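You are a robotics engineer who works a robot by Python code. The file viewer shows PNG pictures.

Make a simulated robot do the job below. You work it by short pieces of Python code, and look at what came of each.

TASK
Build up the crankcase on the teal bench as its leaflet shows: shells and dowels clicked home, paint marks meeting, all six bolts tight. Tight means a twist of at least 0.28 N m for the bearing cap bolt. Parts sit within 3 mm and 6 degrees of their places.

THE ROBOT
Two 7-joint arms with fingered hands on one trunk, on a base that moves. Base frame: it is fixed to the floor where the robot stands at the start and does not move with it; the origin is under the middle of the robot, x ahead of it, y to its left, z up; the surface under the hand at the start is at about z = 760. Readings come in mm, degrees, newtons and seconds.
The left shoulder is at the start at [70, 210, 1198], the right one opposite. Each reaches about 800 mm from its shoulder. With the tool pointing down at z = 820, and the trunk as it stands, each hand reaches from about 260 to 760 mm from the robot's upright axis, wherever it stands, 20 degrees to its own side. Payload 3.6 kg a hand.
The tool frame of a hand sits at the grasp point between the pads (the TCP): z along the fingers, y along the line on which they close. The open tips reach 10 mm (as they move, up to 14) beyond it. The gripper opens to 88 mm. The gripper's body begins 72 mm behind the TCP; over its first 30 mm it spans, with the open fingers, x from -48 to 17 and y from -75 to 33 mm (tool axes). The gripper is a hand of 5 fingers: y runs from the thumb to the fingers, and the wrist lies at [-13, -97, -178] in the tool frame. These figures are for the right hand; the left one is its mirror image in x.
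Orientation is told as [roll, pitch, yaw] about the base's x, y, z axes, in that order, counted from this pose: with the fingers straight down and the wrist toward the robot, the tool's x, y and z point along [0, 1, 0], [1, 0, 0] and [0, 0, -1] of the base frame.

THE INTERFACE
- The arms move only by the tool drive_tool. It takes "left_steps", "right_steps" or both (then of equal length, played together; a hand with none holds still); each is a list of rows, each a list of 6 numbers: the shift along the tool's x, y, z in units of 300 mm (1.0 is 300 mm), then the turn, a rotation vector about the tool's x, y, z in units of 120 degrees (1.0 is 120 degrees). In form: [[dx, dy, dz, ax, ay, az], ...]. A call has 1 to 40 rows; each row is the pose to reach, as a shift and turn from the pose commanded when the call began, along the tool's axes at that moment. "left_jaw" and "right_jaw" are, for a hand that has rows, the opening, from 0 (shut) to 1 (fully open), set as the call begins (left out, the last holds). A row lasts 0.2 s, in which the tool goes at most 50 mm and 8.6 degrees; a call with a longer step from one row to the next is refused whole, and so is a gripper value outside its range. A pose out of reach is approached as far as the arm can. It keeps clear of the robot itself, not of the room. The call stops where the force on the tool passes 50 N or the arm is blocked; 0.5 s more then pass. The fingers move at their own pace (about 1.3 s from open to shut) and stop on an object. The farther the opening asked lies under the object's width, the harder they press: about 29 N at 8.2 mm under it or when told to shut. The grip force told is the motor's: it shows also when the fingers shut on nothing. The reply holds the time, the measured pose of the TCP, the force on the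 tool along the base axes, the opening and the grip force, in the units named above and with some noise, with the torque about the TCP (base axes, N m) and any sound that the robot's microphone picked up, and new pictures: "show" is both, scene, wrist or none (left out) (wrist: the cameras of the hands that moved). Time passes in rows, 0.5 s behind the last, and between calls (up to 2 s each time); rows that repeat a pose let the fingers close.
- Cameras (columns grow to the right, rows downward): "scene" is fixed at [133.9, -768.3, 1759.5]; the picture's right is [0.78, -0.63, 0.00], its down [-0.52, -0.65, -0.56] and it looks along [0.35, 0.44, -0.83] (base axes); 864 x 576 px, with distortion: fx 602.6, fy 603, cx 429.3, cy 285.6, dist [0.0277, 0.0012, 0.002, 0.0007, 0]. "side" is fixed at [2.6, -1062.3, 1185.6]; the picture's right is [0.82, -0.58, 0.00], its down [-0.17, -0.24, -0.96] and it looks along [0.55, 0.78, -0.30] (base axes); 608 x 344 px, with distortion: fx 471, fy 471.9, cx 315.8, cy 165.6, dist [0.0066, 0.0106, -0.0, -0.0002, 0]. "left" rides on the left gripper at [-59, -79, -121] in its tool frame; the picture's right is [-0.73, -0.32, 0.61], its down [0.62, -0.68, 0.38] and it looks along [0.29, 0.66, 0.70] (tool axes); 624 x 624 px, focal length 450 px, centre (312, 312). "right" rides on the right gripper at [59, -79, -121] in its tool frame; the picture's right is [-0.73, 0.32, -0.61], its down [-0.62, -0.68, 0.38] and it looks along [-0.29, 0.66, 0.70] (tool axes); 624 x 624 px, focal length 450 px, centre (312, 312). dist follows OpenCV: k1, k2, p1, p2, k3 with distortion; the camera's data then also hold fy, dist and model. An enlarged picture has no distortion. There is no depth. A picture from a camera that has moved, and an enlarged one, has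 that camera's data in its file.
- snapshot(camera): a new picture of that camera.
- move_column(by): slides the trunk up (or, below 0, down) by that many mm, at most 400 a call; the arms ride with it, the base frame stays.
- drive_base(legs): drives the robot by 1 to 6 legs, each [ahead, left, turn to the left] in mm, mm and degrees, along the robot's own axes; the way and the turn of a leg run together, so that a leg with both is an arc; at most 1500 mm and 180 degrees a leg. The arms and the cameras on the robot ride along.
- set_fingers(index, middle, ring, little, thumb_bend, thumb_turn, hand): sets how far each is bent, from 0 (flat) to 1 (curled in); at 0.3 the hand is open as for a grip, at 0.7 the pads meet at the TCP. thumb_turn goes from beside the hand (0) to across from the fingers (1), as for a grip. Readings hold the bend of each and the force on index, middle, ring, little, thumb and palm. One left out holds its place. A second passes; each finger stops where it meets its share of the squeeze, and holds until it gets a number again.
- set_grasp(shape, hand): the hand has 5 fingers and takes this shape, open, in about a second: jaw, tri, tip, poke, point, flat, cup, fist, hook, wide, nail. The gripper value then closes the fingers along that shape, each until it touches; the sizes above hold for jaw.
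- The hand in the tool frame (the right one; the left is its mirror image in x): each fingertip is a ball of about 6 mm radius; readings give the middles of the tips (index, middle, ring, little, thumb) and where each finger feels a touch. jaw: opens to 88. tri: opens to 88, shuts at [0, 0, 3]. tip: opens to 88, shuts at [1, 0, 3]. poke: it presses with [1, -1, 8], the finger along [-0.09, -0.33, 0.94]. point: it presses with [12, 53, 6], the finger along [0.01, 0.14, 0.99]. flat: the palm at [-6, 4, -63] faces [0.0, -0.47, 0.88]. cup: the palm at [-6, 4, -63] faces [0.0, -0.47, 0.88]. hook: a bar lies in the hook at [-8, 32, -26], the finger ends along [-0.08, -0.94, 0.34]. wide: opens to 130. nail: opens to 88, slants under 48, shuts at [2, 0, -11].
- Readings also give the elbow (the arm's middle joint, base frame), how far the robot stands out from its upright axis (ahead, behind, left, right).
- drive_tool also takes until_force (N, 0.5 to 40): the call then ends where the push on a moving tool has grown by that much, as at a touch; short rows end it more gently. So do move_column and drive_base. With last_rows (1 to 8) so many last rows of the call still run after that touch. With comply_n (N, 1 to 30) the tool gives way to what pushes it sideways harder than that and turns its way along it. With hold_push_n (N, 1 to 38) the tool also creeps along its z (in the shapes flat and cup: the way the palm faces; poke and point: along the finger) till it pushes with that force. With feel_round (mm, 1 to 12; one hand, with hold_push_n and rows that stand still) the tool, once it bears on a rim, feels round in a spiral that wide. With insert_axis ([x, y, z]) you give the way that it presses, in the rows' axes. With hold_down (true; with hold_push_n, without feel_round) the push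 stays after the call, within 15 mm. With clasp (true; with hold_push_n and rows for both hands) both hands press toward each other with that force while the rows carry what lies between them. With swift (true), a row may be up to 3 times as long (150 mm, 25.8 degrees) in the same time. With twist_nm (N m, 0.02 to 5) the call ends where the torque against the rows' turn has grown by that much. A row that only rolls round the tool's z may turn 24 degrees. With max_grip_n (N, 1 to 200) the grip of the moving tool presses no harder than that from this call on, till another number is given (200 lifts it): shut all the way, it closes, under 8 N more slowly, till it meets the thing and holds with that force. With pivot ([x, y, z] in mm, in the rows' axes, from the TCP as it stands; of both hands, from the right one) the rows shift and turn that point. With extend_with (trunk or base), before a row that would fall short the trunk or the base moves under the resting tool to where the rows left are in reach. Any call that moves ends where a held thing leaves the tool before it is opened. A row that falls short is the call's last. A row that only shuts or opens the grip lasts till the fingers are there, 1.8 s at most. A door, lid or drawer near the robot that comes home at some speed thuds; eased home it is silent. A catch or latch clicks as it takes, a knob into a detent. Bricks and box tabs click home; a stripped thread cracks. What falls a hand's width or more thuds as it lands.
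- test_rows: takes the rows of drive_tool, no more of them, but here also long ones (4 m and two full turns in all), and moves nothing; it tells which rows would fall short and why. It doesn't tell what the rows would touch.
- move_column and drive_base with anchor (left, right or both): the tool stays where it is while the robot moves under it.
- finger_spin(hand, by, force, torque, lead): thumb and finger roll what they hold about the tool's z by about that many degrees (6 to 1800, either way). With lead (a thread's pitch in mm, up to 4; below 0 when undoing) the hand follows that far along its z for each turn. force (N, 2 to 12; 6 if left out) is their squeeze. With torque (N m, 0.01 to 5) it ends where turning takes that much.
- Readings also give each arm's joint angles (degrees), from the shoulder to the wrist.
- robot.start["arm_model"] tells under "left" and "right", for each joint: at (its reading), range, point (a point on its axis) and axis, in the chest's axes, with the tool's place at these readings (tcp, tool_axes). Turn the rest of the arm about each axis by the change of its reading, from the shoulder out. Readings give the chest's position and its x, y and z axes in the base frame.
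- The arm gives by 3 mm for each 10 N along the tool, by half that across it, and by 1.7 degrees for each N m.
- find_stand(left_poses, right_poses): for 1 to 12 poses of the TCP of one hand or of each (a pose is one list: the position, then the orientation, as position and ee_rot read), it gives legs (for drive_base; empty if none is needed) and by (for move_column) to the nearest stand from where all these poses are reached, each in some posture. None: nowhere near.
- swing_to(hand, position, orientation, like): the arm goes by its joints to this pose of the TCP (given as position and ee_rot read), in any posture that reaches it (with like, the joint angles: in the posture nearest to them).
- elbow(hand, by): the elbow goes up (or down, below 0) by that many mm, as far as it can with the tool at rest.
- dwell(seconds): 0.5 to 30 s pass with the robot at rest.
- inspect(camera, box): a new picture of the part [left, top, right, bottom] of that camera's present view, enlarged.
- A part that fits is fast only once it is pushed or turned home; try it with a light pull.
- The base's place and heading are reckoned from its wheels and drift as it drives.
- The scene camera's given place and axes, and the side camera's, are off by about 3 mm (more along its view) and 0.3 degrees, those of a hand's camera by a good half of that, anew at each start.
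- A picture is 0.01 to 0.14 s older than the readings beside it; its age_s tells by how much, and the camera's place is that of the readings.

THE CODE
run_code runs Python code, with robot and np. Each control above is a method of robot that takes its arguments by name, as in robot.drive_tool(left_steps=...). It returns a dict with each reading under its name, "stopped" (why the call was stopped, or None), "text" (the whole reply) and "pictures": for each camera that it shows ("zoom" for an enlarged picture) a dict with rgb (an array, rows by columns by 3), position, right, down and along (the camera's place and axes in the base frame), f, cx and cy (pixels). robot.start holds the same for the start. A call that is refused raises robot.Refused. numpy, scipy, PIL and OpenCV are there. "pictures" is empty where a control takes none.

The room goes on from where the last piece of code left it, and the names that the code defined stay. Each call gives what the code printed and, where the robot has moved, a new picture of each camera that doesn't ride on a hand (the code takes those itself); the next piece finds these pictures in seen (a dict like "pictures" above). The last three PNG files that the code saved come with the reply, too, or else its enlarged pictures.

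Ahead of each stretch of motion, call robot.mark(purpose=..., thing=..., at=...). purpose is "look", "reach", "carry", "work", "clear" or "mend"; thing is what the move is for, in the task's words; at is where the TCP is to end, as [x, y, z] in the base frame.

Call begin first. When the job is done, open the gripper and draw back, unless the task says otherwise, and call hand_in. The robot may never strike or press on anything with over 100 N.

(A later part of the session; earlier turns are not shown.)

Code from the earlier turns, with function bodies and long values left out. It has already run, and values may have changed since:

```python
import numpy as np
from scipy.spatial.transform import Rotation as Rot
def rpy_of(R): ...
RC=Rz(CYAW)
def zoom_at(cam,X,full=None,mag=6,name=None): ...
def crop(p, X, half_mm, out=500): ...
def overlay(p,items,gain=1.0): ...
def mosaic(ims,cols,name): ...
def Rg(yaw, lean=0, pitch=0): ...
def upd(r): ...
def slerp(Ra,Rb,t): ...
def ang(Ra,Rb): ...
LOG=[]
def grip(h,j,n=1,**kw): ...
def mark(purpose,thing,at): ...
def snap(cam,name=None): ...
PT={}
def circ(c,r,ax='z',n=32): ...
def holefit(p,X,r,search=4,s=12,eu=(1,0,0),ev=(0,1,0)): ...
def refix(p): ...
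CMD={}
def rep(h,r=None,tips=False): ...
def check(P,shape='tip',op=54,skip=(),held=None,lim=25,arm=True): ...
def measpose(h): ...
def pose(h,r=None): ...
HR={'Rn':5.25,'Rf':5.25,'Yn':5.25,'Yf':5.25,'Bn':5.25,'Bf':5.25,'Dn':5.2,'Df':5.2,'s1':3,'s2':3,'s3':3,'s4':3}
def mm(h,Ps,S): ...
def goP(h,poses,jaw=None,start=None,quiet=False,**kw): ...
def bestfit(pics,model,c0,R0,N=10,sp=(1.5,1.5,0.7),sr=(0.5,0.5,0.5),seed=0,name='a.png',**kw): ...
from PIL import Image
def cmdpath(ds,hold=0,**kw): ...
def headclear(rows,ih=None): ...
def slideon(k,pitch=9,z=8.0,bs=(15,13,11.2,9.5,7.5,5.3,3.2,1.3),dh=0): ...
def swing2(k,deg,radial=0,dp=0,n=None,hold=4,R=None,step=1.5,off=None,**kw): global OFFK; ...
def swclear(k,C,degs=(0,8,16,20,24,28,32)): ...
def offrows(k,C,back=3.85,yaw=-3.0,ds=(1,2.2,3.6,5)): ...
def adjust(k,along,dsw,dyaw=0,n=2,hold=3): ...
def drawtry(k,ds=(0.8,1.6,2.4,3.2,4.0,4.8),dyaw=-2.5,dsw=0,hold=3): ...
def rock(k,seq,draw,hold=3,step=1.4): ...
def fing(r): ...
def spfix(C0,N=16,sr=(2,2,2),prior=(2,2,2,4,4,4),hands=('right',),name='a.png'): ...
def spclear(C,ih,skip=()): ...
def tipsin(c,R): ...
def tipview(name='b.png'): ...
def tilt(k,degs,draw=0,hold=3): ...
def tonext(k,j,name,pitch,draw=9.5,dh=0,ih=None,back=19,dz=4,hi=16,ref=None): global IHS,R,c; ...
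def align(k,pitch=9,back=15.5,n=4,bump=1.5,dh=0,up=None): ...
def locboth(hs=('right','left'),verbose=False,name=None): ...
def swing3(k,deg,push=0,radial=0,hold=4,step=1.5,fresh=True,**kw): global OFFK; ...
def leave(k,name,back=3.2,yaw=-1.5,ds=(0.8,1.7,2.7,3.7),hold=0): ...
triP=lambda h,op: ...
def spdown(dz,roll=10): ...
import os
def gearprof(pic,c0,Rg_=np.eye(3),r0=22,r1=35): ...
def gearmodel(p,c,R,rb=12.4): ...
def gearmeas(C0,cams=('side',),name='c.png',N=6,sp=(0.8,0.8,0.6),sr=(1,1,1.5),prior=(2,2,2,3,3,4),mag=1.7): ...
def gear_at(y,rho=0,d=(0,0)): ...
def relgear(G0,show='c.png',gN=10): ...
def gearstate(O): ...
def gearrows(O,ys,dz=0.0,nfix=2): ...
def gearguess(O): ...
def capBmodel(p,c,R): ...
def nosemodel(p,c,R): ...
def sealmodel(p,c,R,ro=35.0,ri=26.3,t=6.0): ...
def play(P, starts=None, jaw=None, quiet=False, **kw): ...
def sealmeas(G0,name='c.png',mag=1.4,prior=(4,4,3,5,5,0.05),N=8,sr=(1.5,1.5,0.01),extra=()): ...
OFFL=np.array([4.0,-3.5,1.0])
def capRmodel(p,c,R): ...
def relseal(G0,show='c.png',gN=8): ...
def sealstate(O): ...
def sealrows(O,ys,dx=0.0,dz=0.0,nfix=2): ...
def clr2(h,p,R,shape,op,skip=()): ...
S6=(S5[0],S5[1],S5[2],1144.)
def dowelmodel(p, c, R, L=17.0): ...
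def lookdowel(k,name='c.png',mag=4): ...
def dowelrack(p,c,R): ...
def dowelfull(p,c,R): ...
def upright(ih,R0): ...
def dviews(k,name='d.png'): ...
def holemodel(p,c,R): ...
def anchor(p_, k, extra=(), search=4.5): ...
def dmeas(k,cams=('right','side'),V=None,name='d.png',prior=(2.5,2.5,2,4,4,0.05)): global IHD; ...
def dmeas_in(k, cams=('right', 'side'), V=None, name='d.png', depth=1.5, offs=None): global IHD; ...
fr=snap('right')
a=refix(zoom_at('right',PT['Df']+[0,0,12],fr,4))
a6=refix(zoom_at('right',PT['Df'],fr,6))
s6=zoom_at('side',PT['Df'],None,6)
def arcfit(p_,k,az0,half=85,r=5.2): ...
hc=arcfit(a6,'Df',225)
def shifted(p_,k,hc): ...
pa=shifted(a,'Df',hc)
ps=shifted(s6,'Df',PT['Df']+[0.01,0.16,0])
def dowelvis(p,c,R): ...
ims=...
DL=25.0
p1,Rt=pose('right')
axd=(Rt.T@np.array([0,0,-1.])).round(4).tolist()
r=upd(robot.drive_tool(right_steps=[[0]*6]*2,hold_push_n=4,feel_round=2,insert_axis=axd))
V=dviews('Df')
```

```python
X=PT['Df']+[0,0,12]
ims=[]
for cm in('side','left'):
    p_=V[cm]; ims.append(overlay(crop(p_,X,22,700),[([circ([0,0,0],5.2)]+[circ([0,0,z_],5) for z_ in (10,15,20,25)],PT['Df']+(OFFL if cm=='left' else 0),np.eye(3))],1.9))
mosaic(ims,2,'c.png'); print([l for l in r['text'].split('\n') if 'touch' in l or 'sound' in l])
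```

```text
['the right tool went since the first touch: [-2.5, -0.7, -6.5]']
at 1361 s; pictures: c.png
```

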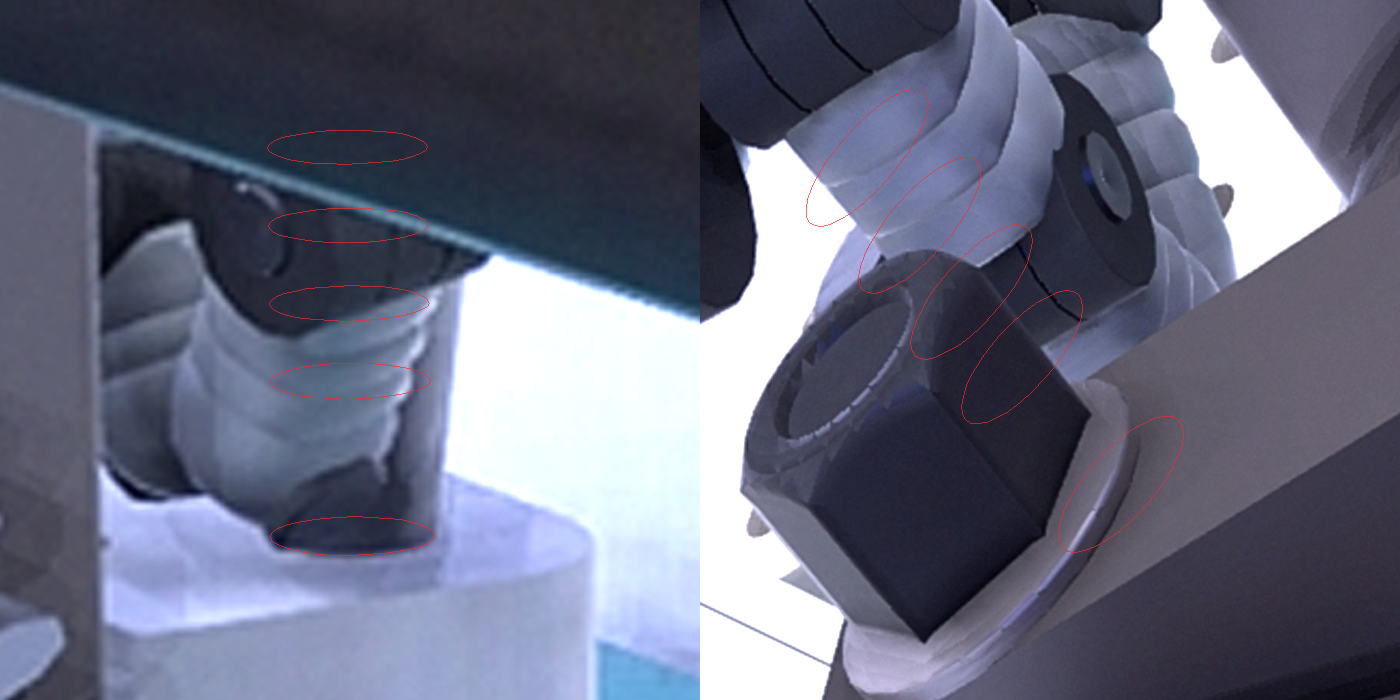

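```python
mark('mend','first dowel',pose('right')[0]+[0,0,9])
r=cmdpath([[-2.0,0,0.3],[-2.5,0,1],[-2.5,0,4],[-1,0,8],[0,0,9]],right_jaw=28/88); rep('right',tips=True)
V=dviews('Df')
```

```text
t=1362.7 right p=[ 558.6  -167.91  955.19] rpy=[-2.38 -6.71 90.23] F=[-0.6  0.1  0.2] T=[-0.01 -0.02 -0.01] w=26.7 g=0.1 ff=[0.0, 0.0, 0.0, 0.0, 0.0, 0.0] q=[62.2, 34.0, -60.6, 111.0, 76.0, -65.7, -8.6] cz=1145.9
  tips [[0.1, 20.3, 2.2], [-6.5, -3.8, -38.5], [-20.9, -6.0, -46.6], [-30.5, -5.9, -51.6], [0.0, -19.8, 3.1]] bend [0.57, 0.93, 0.95, 0.96, 0.58, 1.0]
at 1363 s; pictures: scene, side, d.png
```

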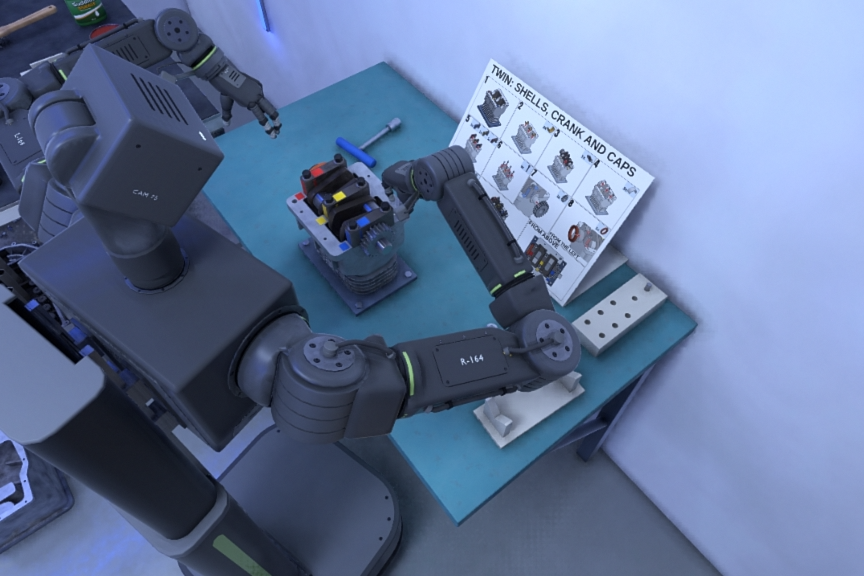

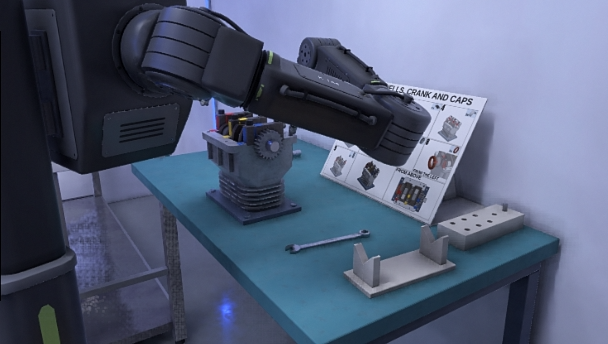

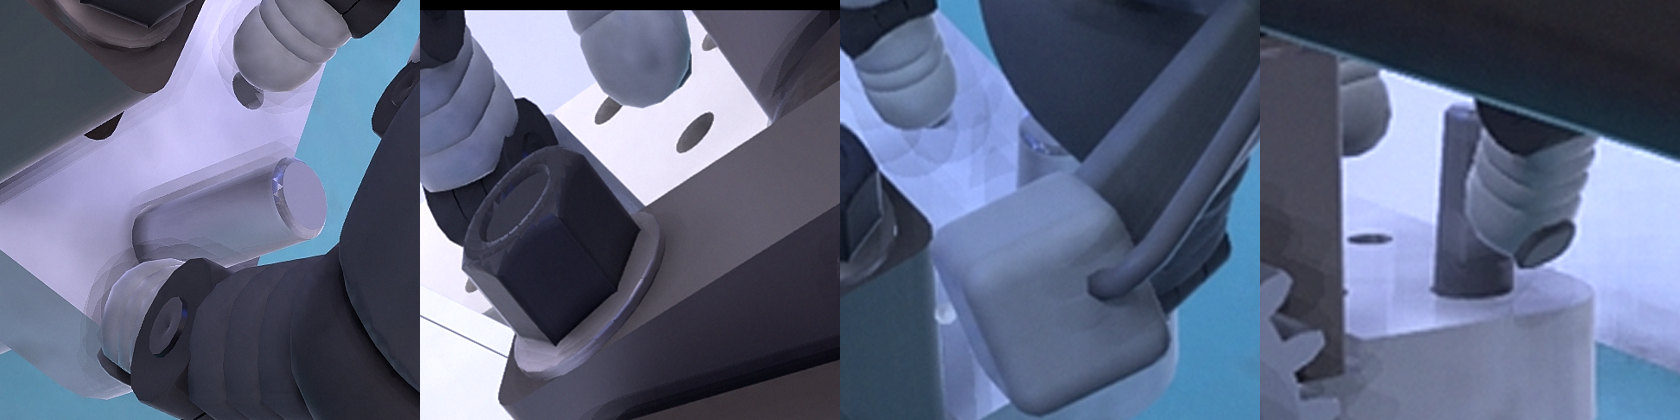

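```python
fr=snap('right'); a=refix(zoom_at('right',PT['Df']+[0,0,12],fr,4)); a6=refix(zoom_at('right',PT['Df'],fr,6)); s6=zoom_at('side',PT['Df'],None,6)
hc=arcfit(a6,'Df',190,55); pa=shifted(a,'Df',hc); ps=shifted(s6,'Df',PT['Df']+[0.01,0.16,0])
def dtop(p,c,R): 
    ln,S=dowelmodel(p,c,R,20); return ln,S
c,R,s,n=bestfit([pa,ps],dtop,PT['Df']+[2.5,0,23],np.eye(3),N=24,sp=(0.8,0.8,0.9),sr=(3,3,0.01),prior=(3,3,3,8,8,0.05),hands=('right',),piv=(0,0,-12),name=None,win=(1.2,0.8,0.5,0.3),step=0.4)
top=(c-PT['Df'])@RC; ax=R[:,2]@RC; print(round(s,2),n,'top',top.round(2),np.degrees(ax[:2]).round(1),'axis at mouth',(top-ax*top[2]/ax[2]).round(2))
mosaic([overlay(crop(p_,PT['Df']+[0,0,12],17,680),[(dtop(p_,c,R)[0],c,R),([circ([0,0,0],5.2)],PT['Df'],np.eye(3))],1.5) for p_ in (pa,ps)],2,'d.png')
Image.fromarray(np.clip(crop(a6,PT['Df']+[0,0,1],9,700)['rgb']*1.7,0,255).astype(np.uint8)).save('c.png')
```

```text
scores [0.76, 0.76, 0.76, 0.75, 0.75, 0.75]
hole [ 1.21 -1.03  0.  ] 0.76
scores [0.81, 0.8, 0.8, 0.8, 0.8, 0.75]
0.79 [(171, 202), (81, 106)] top [ 3.75  2.38 21.8 ] [5.7 2.1] axis at mouth [1.57 1.58 0.  ]
at 1363 s; pictures: d.png, c.png
```

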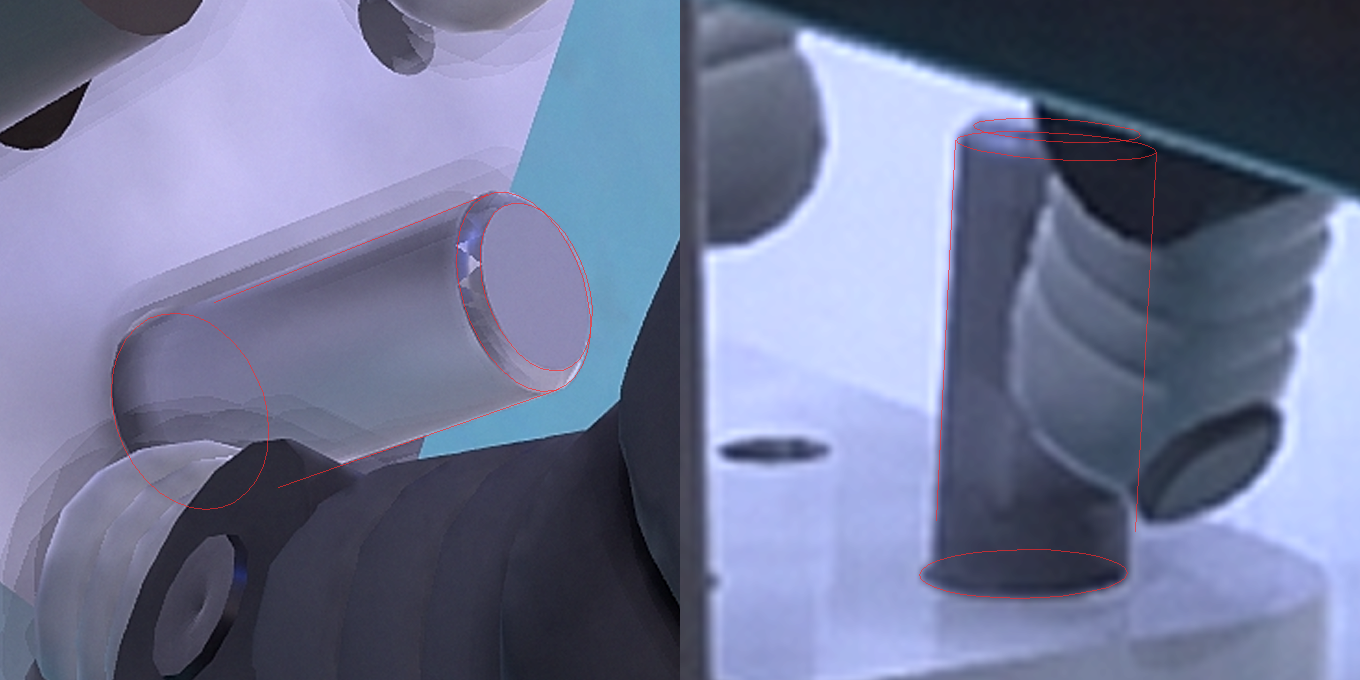

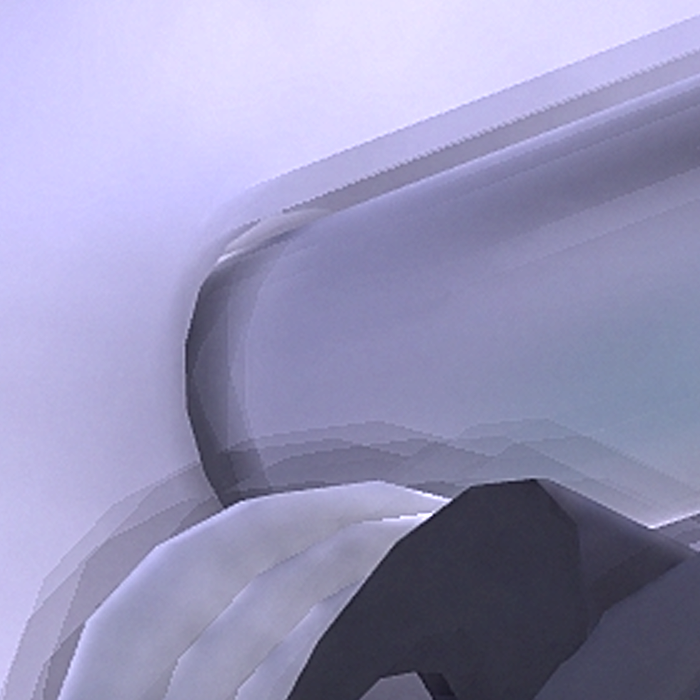

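```python
dd=hc-PT['Df']; v_=PT['Df']-a['position']; v_/=np.linalg.norm(v_); dp=dd-v_*(dd@v_)
vr=(c-pa['position']); vr/=np.linalg.norm(vr); ctop=c+vr*((22.7-top[2])/vr[2]); print('top',((ctop-PT['Df'])@RC).round(2))
gp=ctop-R[:,2]*4.2+dp   # grip point in the hand's frame
p,Rt=pose('right'); print('in tool now',Rt.T@(gp-p)); tgt=gp-Rt@np.array([1.6,0.6,3.0]); d=tgt-p; print(d)
r=cmdpath([d*0.6,d]); rep('right'); p,Rt=pose('right'); print('in tool',Rt.T@(gp-p))
V=dviews('Df')
```

```text
top [ 3.15  1.56 22.7 ]
in tool now [-7.32  2.63  5.01]
[ 8.98  2.24 -1.39]
t=1363.5 right p=[ 567.12 -165.95  953.93] rpy=[-2.33 -6.7  90.3 ] F=[-0.7  0.   0.2] T=[ 0.   -0.03  0.04] w=26.8 g=0.0 ff=[0.0, 0.0, 0.0, 0.0, 0.1, 0.0] q=[62.5, 33.4, -60.5, 108.8, 76.8, -65.6, -10.3] cz=1145.9
in tool [1.14 0.86 3.19]
at 1363 s; pictures: scene, side, d.png
```

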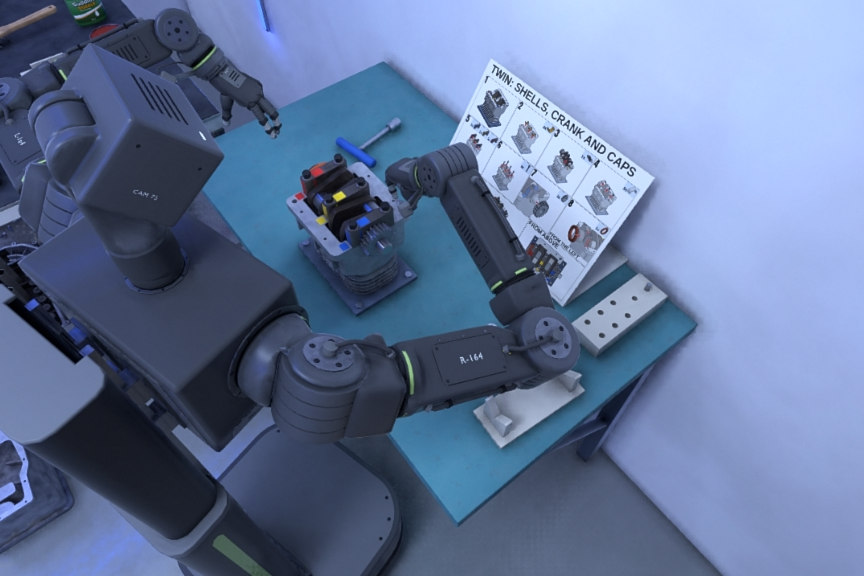

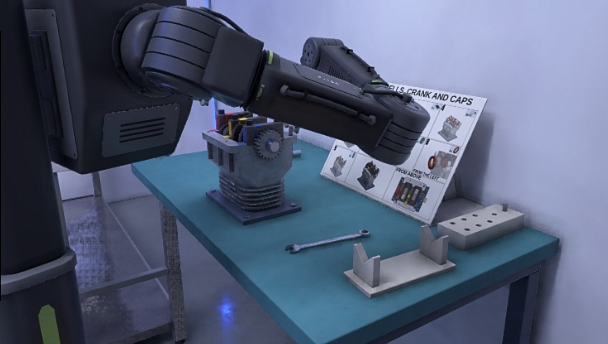

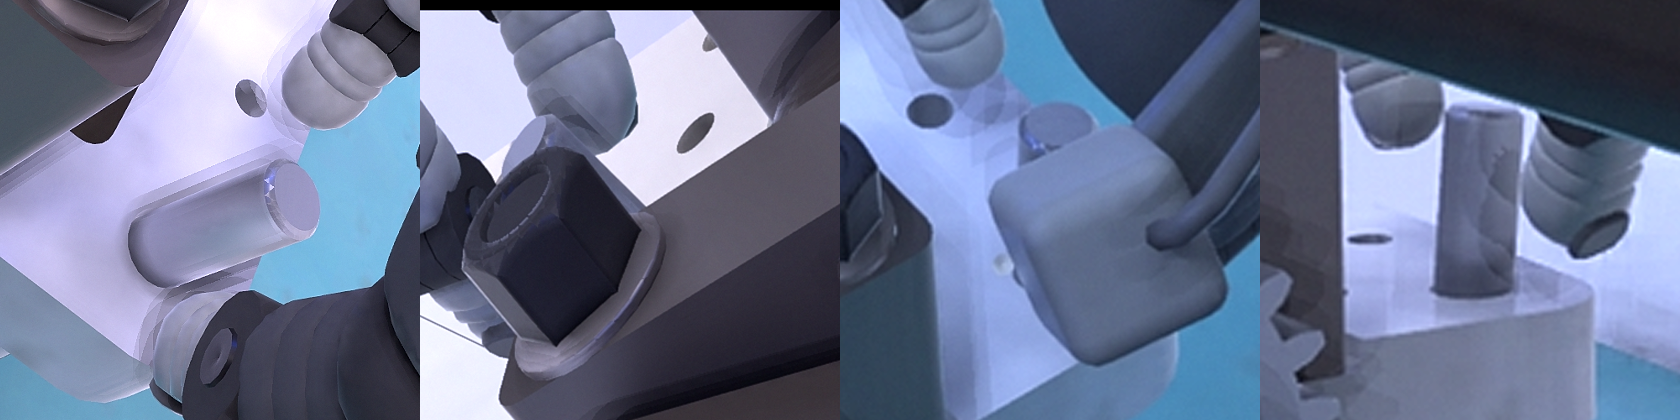

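```python
fr=snap('right'); a=refix(zoom_at('right',PT['Df']+[0,0,12],fr,4)); a6=refix(zoom_at('right',PT['Df'],fr,6)); s6=zoom_at('side',PT['Df'],None,6); sc6=zoom_at('scene',PT['Df'],None,6)
hc=arcfit(a6,'Df',235,80,r=5.25); pa=shifted(a,'Df',hc); ps=shifted(s6,'Df',PT['Df']+[0.01,0.16,0])
X4,q4,_=holefit(sc6,PT['s4'],HR['s4'],3); print('scene s4',(X4-PT['s4']).round(2),q4); psc=shifted(sc6,'s4',X4)
c,R,s,n=bestfit([pa,ps,psc],dtop,PT['Df']+[3,1,22.5],np.eye(3),N=24,sp=(0.8,0.8,0.9),sr=(3,3,0.01),prior=(3,3,3,8,8,0.05),hands=('right',),piv=(0,0,-12),name=None,win=(1.2,0.8,0.5,0.3),step=0.4)
top=(c-PT['Df'])@RC; ax=R[:,2]@RC; print(round(s,2),n,'top',top.round(2),np.degrees(ax[:2]).round(1),'axis at mouth',(top-ax*top[2]/ax[2]).round(2))
mosaic([overlay(crop(p_,PT['Df']+[0,0,12],17,520),[(dtop(p_,c,R)[0],c,R),([circ([0,0,0],5.25)],PT['Df'],np.eye(3))],1.5) for p_ in (pa,ps,psc)],3,'d.png')
```

```text
scores [0.8, 0.8, 0.8, 0.8, 0.8, 0.8]
hole [ 0.66 -1.51 -0.  ] 0.8
scene s4 [-0.1  0.2  0. ] 11.179502213514253
scores [0.59, 0.59, 0.58, 0.58, 0.55, 0.55]
0.59 [(209, 240), (95, 197), (102, 240)] top [ 3.22  1.39 22.4 ] [7.6 3.9] axis at mouth [ 0.19 -0.14  0.  ]
at 1363 s; pictures: c.png, d.png
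```

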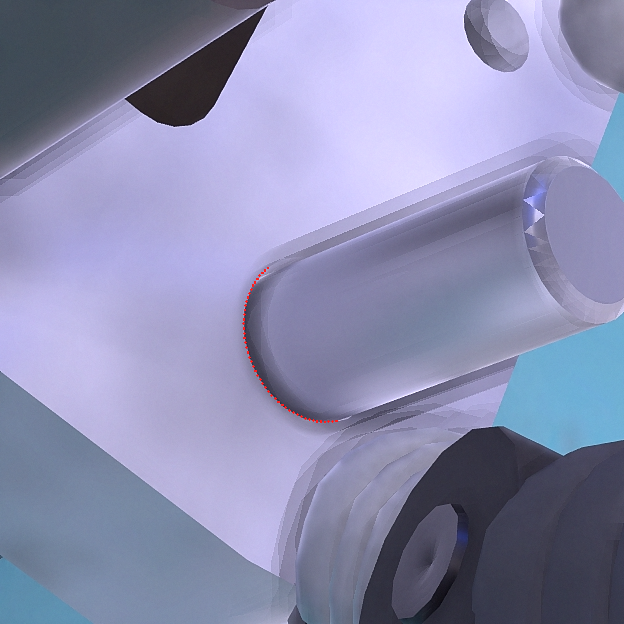

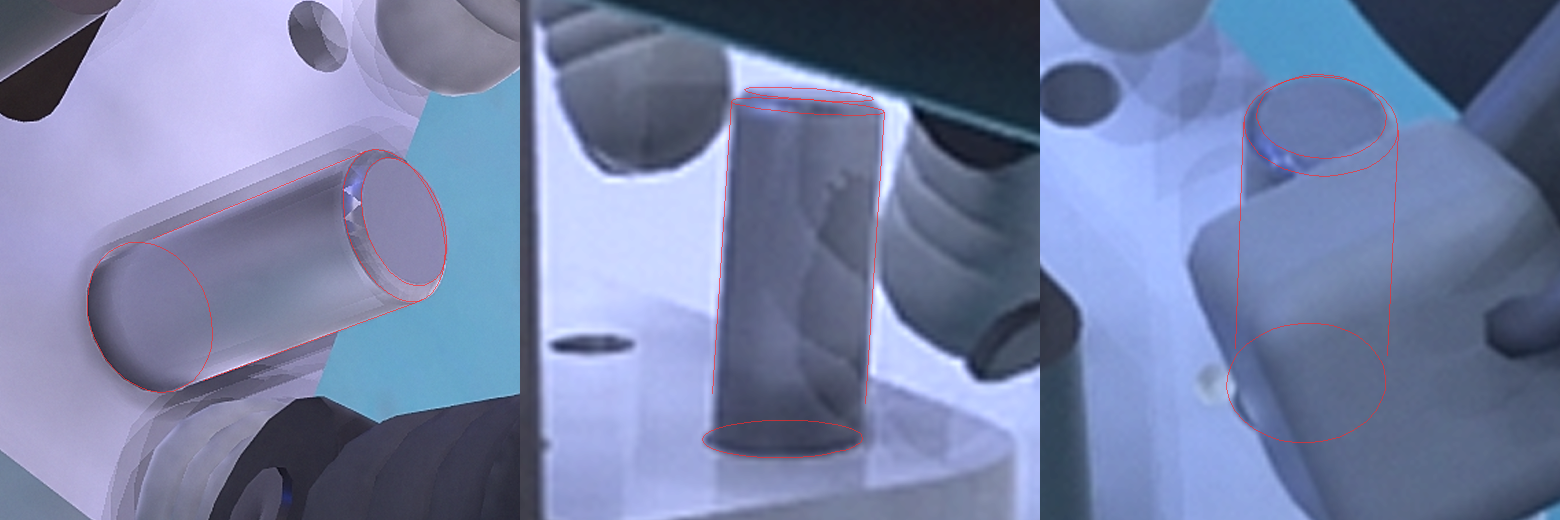

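```python
r=grip('right',0.0,n=1,max_grip_n=5)
if r['right_finger_force']<3.5: r=grip('right',0.0,n=2)
print([l for l in r['text'].split('\n') if 'touch' in l])
p1=pose('right')[0]; corr=RC@np.array([-2.6,-1.2,0])
r=cmdpath([corr*0.5,corr,corr]); rep('right',tips=True); print('moved',pose('right')[0]-p1); print([l for l in r['text'].split('\n') if 'touch' in l])
def dtopmeas(k,guess,cams=('right','side'),name='d.png',az=235):
    fr=snap('right'); a=refix(zoom_at('right',PT[k]+[0,0,12],fr,4)); a6=refix(zoom_at('right',PT[k],fr,6)); pics=[]
    global HC
    HC=arcfit(a6,k,az,70,r=5.25); os.remove('c.png'); pics.append(shifted(a,k,HC))
    if 'side' in cams: pics.append(shifted(zoom_at('side',PT[k],None,6),k,PT[k]+[0.01,0.16,0]))
    def m(p,c,R):
        ln,S=dowelmodel(p,c,R,guess[2]-2); return ln,S
    c,R,s,n=bestfit(pics,m,PT[k]+np.array(guess),np.eye(3),N=24,sp=(0.4,0.4,0.9),sr=(3,3,0.01),prior=(0.4,0.4,3,8,8,0.05),hands=('right',),piv=(0,0,-guess[2]),name=None,win=(1.2,0.8,0.5,0.3),step=0.4)
    top=(c-PT[k])@RC; ax=R[:,2]@RC; print(round(s,2),n,'top',top.round(2),np.degrees(ax[:2]).round(1),'axis at mouth',(top-ax*top[2]/ax[2]).round(2))
    mosaic([overlay(crop(p_,PT[k]+[0,0,12],17,600),[(m(p_,c,R)[0],c,R),([circ([0,0,0],5.25)],PT[k],np.eye(3))],1.5) for p_ in pics],len(pics),name); return c,R,top
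c,R,top=dtopmeas('Df',[0,0,22.4])
```

```text
t=1365.8 right p=[ 567.37 -165.86  953.63] rpy=[-2.38 -6.72 90.24] F=[-0.2 -0.5  0.8] T=[-0.02  0.   -0.03] w=3.1 g=5.2 ff=[5.5, 0.0, 0.0, 0.1, 6.0, 0.1] q=[62.5, 33.3, -60.5, 108.7, 76.7, -65.6, -10.4] cz=1145.9
  tips [[1.8, 7.4, 3.6], [-6.2, -3.3, -48.6], [-20.7, -4.6, -52.6], [-29.8, -6.5, -58.5], [0.6, -11.5, 2.9]] bend [0.67, 0.99, 1.0, 1.0, 0.67, 1.0]
['right_touch: [[0.5, 2.9, 2.8], -, -, -, [1.2, -7.1, 2.7]]']
t=1366.6 right p=[ 564.46 -165.75  953.38] rpy=[-2.5  -6.73 90.31] F=[ 0.8 -0.4  1.7] T=[ 0.01 -0.02  0.02] w=3.4 g=5.1 ff=[6.1, 0.0, 0.0, 0.0, 6.1, 0.0] q=[62.3, 33.6, -60.6, 109.4, 76.4, -65.5, -9.9] cz=1145.9
  tips [[1.8, 7.4, 3.6], [-6.8, -1.6, -48.9], [-20.7, -4.6, -52.6], [-29.8, -6.5, -58.5], [-0.2, -10.9, 2.3]] bend [0.67, 0.99, 1.0, 1.0, 0.67, 1.0]
moved [-2.91  0.11 -0.24]
['right_touch: [[0.6, 3.3, 2.8], -, -, -, [1.1, -6.6, 2.3]]']
scores [0.54, 0.54, 0.52, 0.51, 0.5, 0.48]
hole [0.86 0.13 0.  ] 0.81
scores [0.66, 0.66, 0.65, 0.65, 0.65, 0.65]
0.63 [(101, 137), (61, 111)] top [-0.35  1.05 22.14] [-1.1  2.7] axis at mouth [0.06 0.02 0.  ]
at 1367 s; pictures: scene, side, d.png
```

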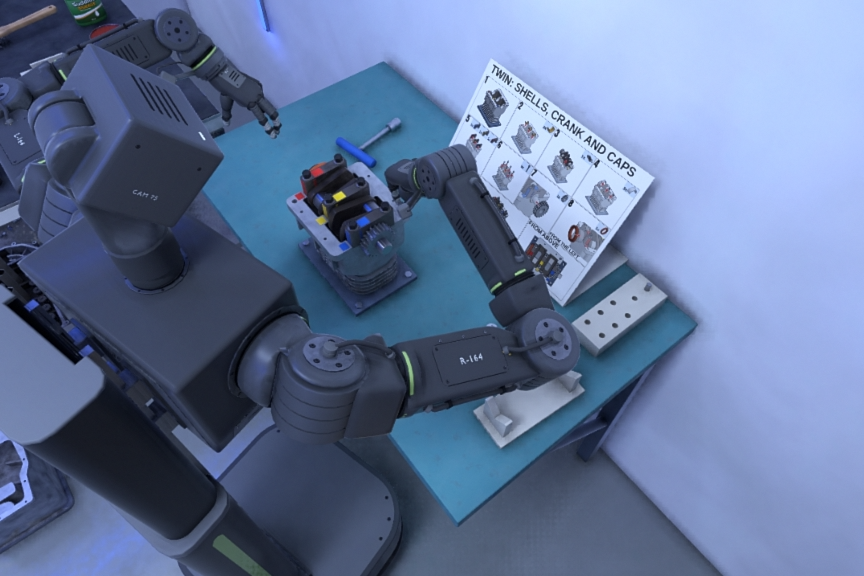

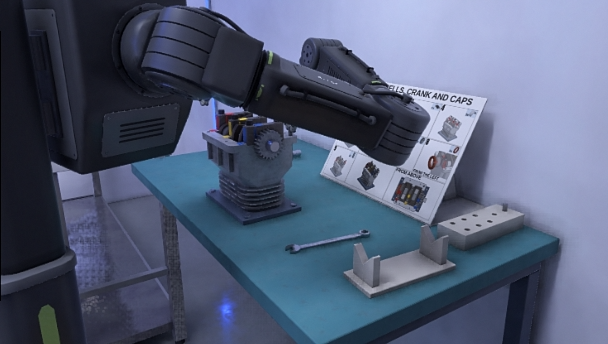

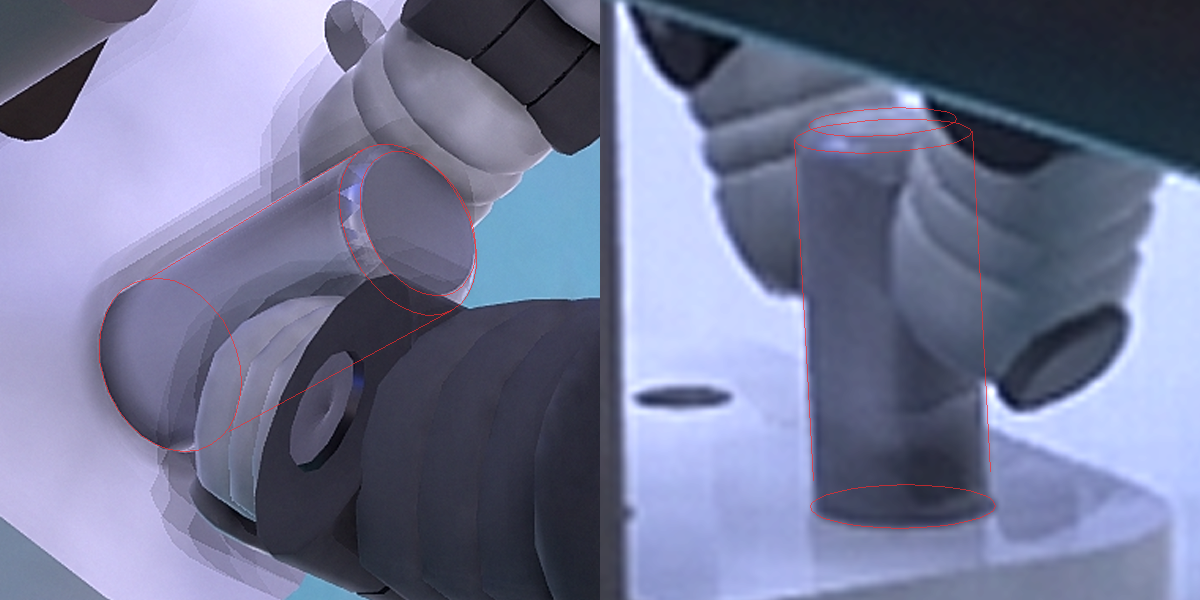

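```python
p1=pose('right')[0]; corr=RC@np.array([0.3,-0.8,0])
mark('work','first dowel into its hole',p1+[0,0,-10])
r=cmdpath([corr+[0,0,-h] for h in (0.4,1.2,2.5,4,5.5,7,8.5,10,11.5)],until_force=3); rep('right',tips=True); dz=(pose('right')[0]-p1); print('moved',dz); print([l for l in r['text'].split('\n') if 'touch' in l])
c,R,top=dtopmeas('Df',[0,0,22.1+dz[2]])
```

```text
t=1368.4 right p=[ 564.61 -166.88  950.12] rpy=[-2.43 -6.7  90.24] F=[ 0.8 -0.8  1.4] T=[-0.03 -0.01  0.  ] w=2.0 g=5.2 ff=[5.3, 0.0, 0.0, 0.0, 5.8, 0.0] q=[62.0, 33.7, -60.6, 109.3, 76.3, -65.3, -10.2] cz=1145.8
  tips [[1.8, 7.4, 3.6], [-6.8, -1.6, -48.9], [-20.7, -4.6, -52.6], [-31.3, -4.3, -57.6], [1.0, -10.5, 2.9]] bend [0.67, 0.99, 1.0, 1.0, 0.68, 1.0]
   >> stopped in row 7 (right hand): the force on the tool changed by as much as was asked; the commanded pose now lies on the row's line, as far along as the tool got
moved [ 0.14 -1.13 -3.26]
['right_touch: [[1.1, 3.1, 3.0], -, -, -, [2.0, -6.2, 3.4]]']
scores [0.64, 0.62, 0.6, 0.54, 0.51, 0.49]
hole [-0.22 -1.02 -0.  ] 0.64
scores [0.63, 0.6, 0.59, 0.59, 0.59, 0.58]
0.61 [(83, 113), (47, 89)] top [-0.06  1.   17.65] [-0.3  3. ] axis at mouth [0.03 0.08 0.  ]
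at 1368 s; pictures: scene, side, d.png
```

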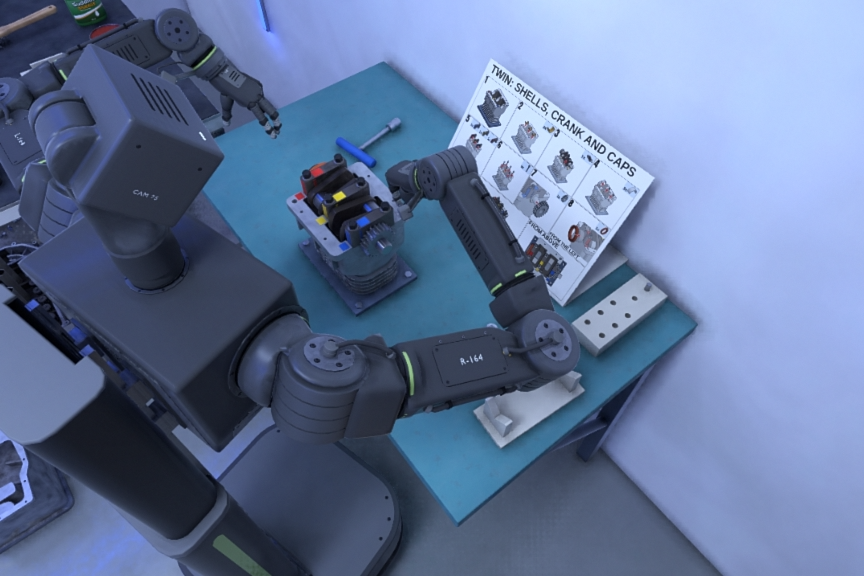

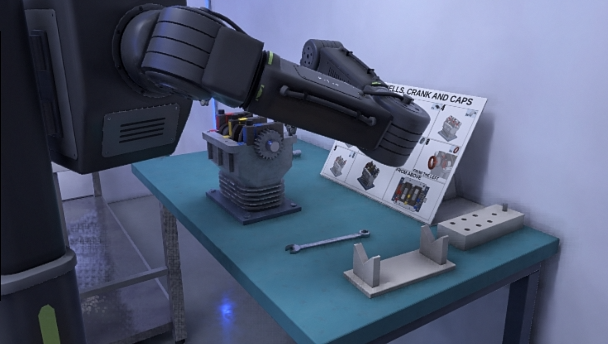

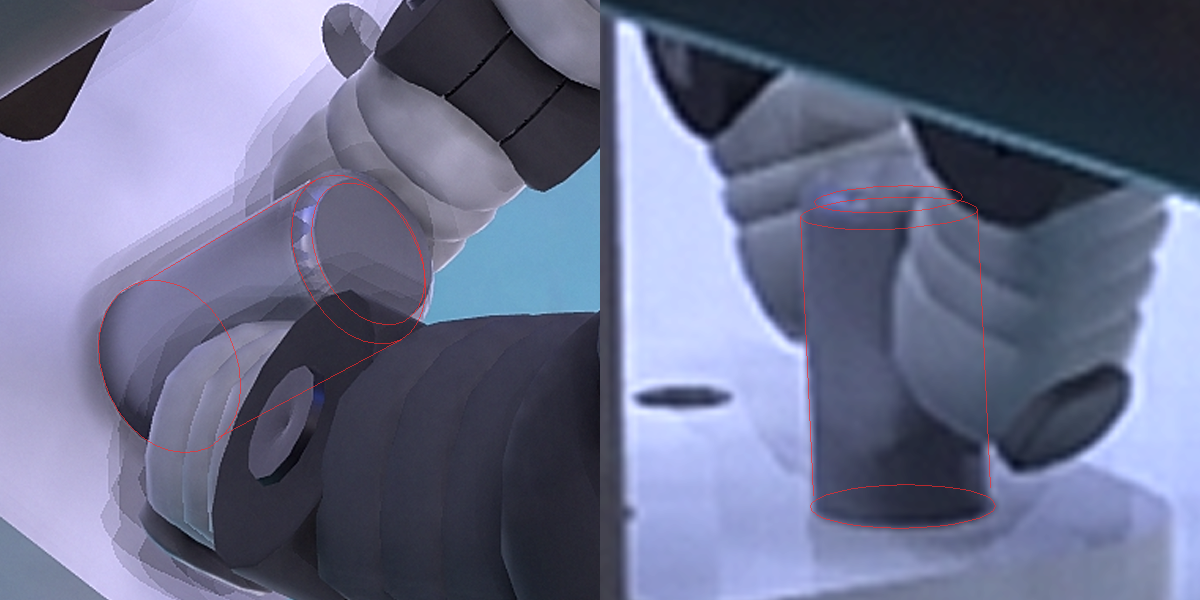

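```python
for i,t in enumerate(LOG):
    if 'click' in t.lower():
        ls=t.split('\n'); print(i,[l for l in ls if 'click' in l.lower() or l.startswith(('clock','left_force','right_force'))])
        h='left' if any(l.startswith('left_touch') for l in ls) else 'right'
        print('    ',[l for l in ls if l.startswith((h+'_fingertips',h+'_touch',h+'_finger forces',h+'_ee_rot'))])
```

```text
at 1368 s; pictures: none, as the robot has not moved
```

```python
import re,collections
known=('clock','left_','right_','trunk travel','robot x','stands out','chest ','left joints allow','right joints allow')
C=collections.OrderedDict()
for i,t in enumerate(LOG):
    for l in t.split('\n'):
        if l.strip() and not l.startswith(known):
            C.setdefault(re.sub(r'[-\d.]+','#',l)[:110],[]).append(i)
for k,v in C.items(): print(len(v),v[:8],k)
print(len(LOG))
```

```text
5 [2, 38, 61, 187, 330] stopped in row # (right hand): the held thing left the tool; the commanded pose is now the measured one
23 [6, 9, 12, 14, 15, 75, 76, 133] stopped in row # (right hand): the force on the tool changed by as much as was asked; the commanded pose now l
6 [16, 25, 33, 137, 150, 168] heard: snap
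2 [25, 33] stopped in row # (left hand): the force on the tool changed by as much as was asked; the commanded pose now li
12 [178, 179, 195, 201, 208, 215, 216, 217] fingers rolled: #
12 [178, 179, 195, 201, 208, 215, 216, 217] strokes: #
1 [195] stopped: the grip shut on nothing
3 [208, 218, 230] stopped: it turns too hard, or the strokes slip, at about # N m
1 [330] the right tool went since the first touch: [#, #, #]
336
at 1368 s; pictures: none, as the robot has not moved
```

```python
for i in (16,25,33,137,150,168):
    ls=LOG[i].split('\n'); print(i,[l for l in ls if l.startswith(('clock','left_force','right_force','left_finger forces','right_finger forces','left_fingertips','right_fingertips','left_touch','right_touch','left_ee','right_ee'))])
```

```text
16 ['clock: 35.5', 'left_ee_rot: [0.1, 0.1, 0.1]', 'left_force: [0.3, -0.6, -0.5]', 'left_finger forces: [0.0, 0.1, 0.0, 0.0, 0.1, 0.0]', 'left_fingertips: [[-5.5, 48.6, 2.0], [9.1, 50.4, 3.2], [23.1, 50.1, 0.2], [36.3, 47.2, -16.0], [0.2, -50.0, 1.9]]', 'right_ee_rot: [18.5, 0.5, -0.7]', 'right_force: [0.9, -0.3, -0.2]', 'right_finger forces: [0.0, 0.1, 0.0, 0.0, 0.0, 0.1]', 'right_fingertips: [[3.1, -3.8, 1.2], [-8.2, -3.2, -39.8], [-20.3, -6.1, -46.7], [-31.1, -7.8, -52.1], [5.7, -2.8, -34.0]]']
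25 ['clock: 59.6', 'left_ee_rot: [-19.3, 0.2, -1.7]', 'left_force: [-1.5, -0.3, 1.6]', 'left_finger forces: [3.5, 0.0, 0.1, 0.0, 0.1, 0.1]', 'left_fingertips: [[-1.9, -1.7, 2.5], [6.5, -2.7, -38.8], [20.8, -5.9, -47.0], [31.2, -7.5, -52.1], [-5.2, -3.0, -35.6]]', 'left_touch: [[1.9, 1.2, 7.3], -, -, -, -]', 'right_ee_rot: [0.0, -0.2, -5.1]', 'right_force: [0.4, 0.0, 0.1]', 'right_finger forces: [0.1, 0.0, 0.0, 0.0, 0.0, 0.1]', 'right_fingertips: [[1.8, -0.1, 3.0], [-8.2, -3.2, -39.8], [-20.3, -6.1, -46.7], [-31.1, -7.8, -52.1], [5.7, -2.8, -34.0]]']
33 ['clock: 80.9', 'left_ee_rot: [-10.2, -3.0, -1.2]', 'left_force: [-1.8, 0.2, 2.9]', 'left_finger forces: [3.3, 0.0, 0.1, 0.1, 0.0, 0.0]', 'left_fingertips: [[-1.7, 0.1, 2.4], [7.7, -2.9, -39.4], [21.3, -5.5, -46.9], [31.6, -7.2, -52.2], [-4.9, -1.6, -35.0]]', 'left_touch: [[-3.1, 2.2, 8.9], -, -, -, -]', 'right_ee_rot: [0.0, -0.2, -5.1]', 'right_force: [0.2, -0.5, -0.3]', 'right_finger forces: [0.0, 0.1, 0.0, 0.1, 0.0, 0.0]', 'right_fingertips: [[1.8, -0.1, 3.0], [-8.2, -3.2, -39.8], [-20.3, -6.1, -46.7], [-31.1, -7.8, -52.1], [5.7, -2.8, -34.0]]']
137 ['clock: 371.4', 'left_ee_rot: [0.5, 0.2, -94.5]', 'left_force: [-0.4, 0.7, 1.0]', 'left_finger forces: [0.0, 0.1, 0.1, 0.1, 0.0, 0.1]', 'left_fingertips: [[-6.8, 24.2, 2.9], [6.7, 23.7, 2.9], [21.5, -5.0, -46.5], [31.4, -6.8, -52.4], [-0.2, -24.9, 2.2]]', 'right_ee_rot: [-14.2, -5.1, 90.0]', 'right_force: [0.5, 0.7, 0.4]', 'right_finger forces: [0.1, 0.0, 0.1, 0.0, 0.1, 0.0]', 'right_fingertips: [[7.6, 20.8, 4.3], [-7.0, 20.5, 3.4], [-20.6, -5.8, -47.8], [-31.3, -6.0, -53.0], [-0.3, -22.2, 2.1]]']
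150 ['clock: 407.1', 'left_ee_rot: [0.4, 0.2, -94.6]', 'left_force: [-0.2, 0.5, -0.3]', 'left_finger forces: [0.0, 0.0, 0.1, 0.1, 0.0, 0.0]', 'left_fingertips: [[-6.8, 24.2, 2.9], [6.7, 23.7, 2.9], [21.5, -5.0, -46.5], [31.4, -6.8, -52.4], [-0.2, -24.9, 2.2]]', 'right_ee_rot: [-8.4, -3.8, 88.9]', 'right_force: [0.4, -0.2, 2.3]', 'right_finger forces: [0.0, 0.1, 0.1, 0.0, 2.8, 0.0]', 'right_fingertips: [[6.8, 21.2, 3.7], [-7.1, 20.4, 4.6], [-21.0, -5.7, -46.4], [-30.6, -7.1, -51.5], [-0.2, -22.5, 3.3]]', 'right_touch: [-, -, -, -, [3.0, -24.3, 10.5]]']
168 ['clock: 456.3', 'left_ee_rot: [0.2, -0.2, -94.4]', 'left_force: [-0.4, 0.5, -0.4]', 'left_finger forces: [0.0, 0.0, 0.1, 0.0, 0.1, 0.0]', 'left_fingertips: [[0.4, 35.4, 3.4], [6.6, -2.9, -39.9], [21.0, -5.4, -47.2], [31.0, -7.3, -51.1], [0.0, -35.5, 1.7]]', 'right_ee_rot: [-6.2, -2.7, 87.6]', 'right_force: [0.5, -0.2, -0.1]', 'right_finger forces: [0.0, 0.0, 0.0, 0.0, 0.1, 0.1]', 'right_fingertips: [[6.9, 20.4, 3.1], [-7.1, 20.4, 3.3], [-21.0, -6.5, -48.1], [-30.1, -6.6, -52.7], [-1.3, -22.1, 1.7]]']
at 1368 s; pictures: none, as the robot has not moved
```

```python
FD=np.array([-0.09,-0.33,0.94]); FD/=np.linalg.norm(FD)
def pokeR(h,yaw,frac=1.0):
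    R0=Rg(yaw); f=FD*([-1,1,1] if h=='left' else [1,1,1]); q=Rot.align_vectors([[0,0,-1]],[R0@f])[0].as_rotvec(); return Rot.from_rotvec(q*frac).as_matrix()@R0
RPK=pokeR('right',90); print(rpy_of(RPK))
dd=HC-PT['Df']; OFR=np.array([0.5,-1.0,0]); TIPK=np.array([1.8,-0.3,3.0])
pk=lambda h_: PT['Df']+OFR+[0,0,h_+6.5]-RPK@TIPK   # h_: height of the finger's end over the flange
print(mm('right',[(pk(12),RPK)],S6),clr2('right',pk(12),RPK,'poke',0,('flange','body')))
p,Rt=pose('right')
rows=[(p,Rt),(p+[0,0,1],Rt),(p+[0,0,9],Rt),(pk(38)*0.6+(p+[0,0,18])*0.4,slerp(Rt,RPK,0.3)),(pk(38),slerp(Rt,RPK,0.6)),(pk(38),slerp(Rt,RPK,0.85)),(pk(38),RPK)]
print(ang(Rt,RPK),pk(38)-p); check({'right':rows},'tip',28,('flange','body'))
```

```text
[  5.47 -19.26  89.07]
37.076723110028524 [(17.0, 'crankin', (1, 7, -8)), (19.0, 'capB', (1, 0, 3))]
14.738140558099559 [ 0.06  0.11 29.51]
right hand clearance {'crankin': (15.9, 0, (0, 24, -8)), 'capB': (20.2, 6, (0, -20, 3)), 'hBf': (24.9, 6, (0, -20, 3))} 
   arm (min,max over elbow, row) {} 
   margins [34, 34, 34, 34, 35, 35, 36]
at 1368 s; pictures: none, as the robot has not moved
```

```python
rows=[(p,Rt),(p+[0,0,1.5],Rt),(p+[0,0,9],slerp(Rt,RPK,0.15)),(pk(32)*0.7+(p+[0,0,15])*0.3,slerp(Rt,RPK,0.55)),(pk(32),RPK)]
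mark('reach','top of the first dowel, to press it home',pk(32))
r=goP('right',rows,jaw=26/88); 
r=upd(robot.set_grasp(shape='poke',hand='right')); rep('right',tips=True)
V=dviews('Df')
```

```text
t=1371.2 right p=[ 565.62 -165.16  973.39] rpy=[  5.44 -19.21  88.95] F=[0.1 0.3 0.3] T=[ 0.02  0.   -0.01] w=26.6 g=0.1 ff=[0.0, 0.0, 0.1, 0.1, 0.1, 0.0] q=[56.1, 36.3, -53.3, 107.8, 88.1, -58.0, -17.2] cz=1145.9
t=1372.8 right p=[ 565.5  -165.3   973.49] rpy=[  5.43 -19.21  88.95] F=[-0.1  0.2  0. ] T=[ 0.01 -0.03 -0.02] w=0.0 g=0.1 ff=[0.1, 0.1, 0.0, 0.1, 0.1, 0.0] q=[56.2, 36.3, -53.3, 107.8, 88.1, -58.0, -17.2] cz=1145.9
  tips [[2.6, 2.8, 3.3], [-7.2, -2.7, -35.6], [-21.6, -6.1, -42.4], [-33.8, -7.5, -46.3], [8.0, 1.4, -33.5]] bend [0.7, 0.9, 0.92, 0.92, 1.0, 0.96]
at 1373 s; pictures: scene, side, d.png
```

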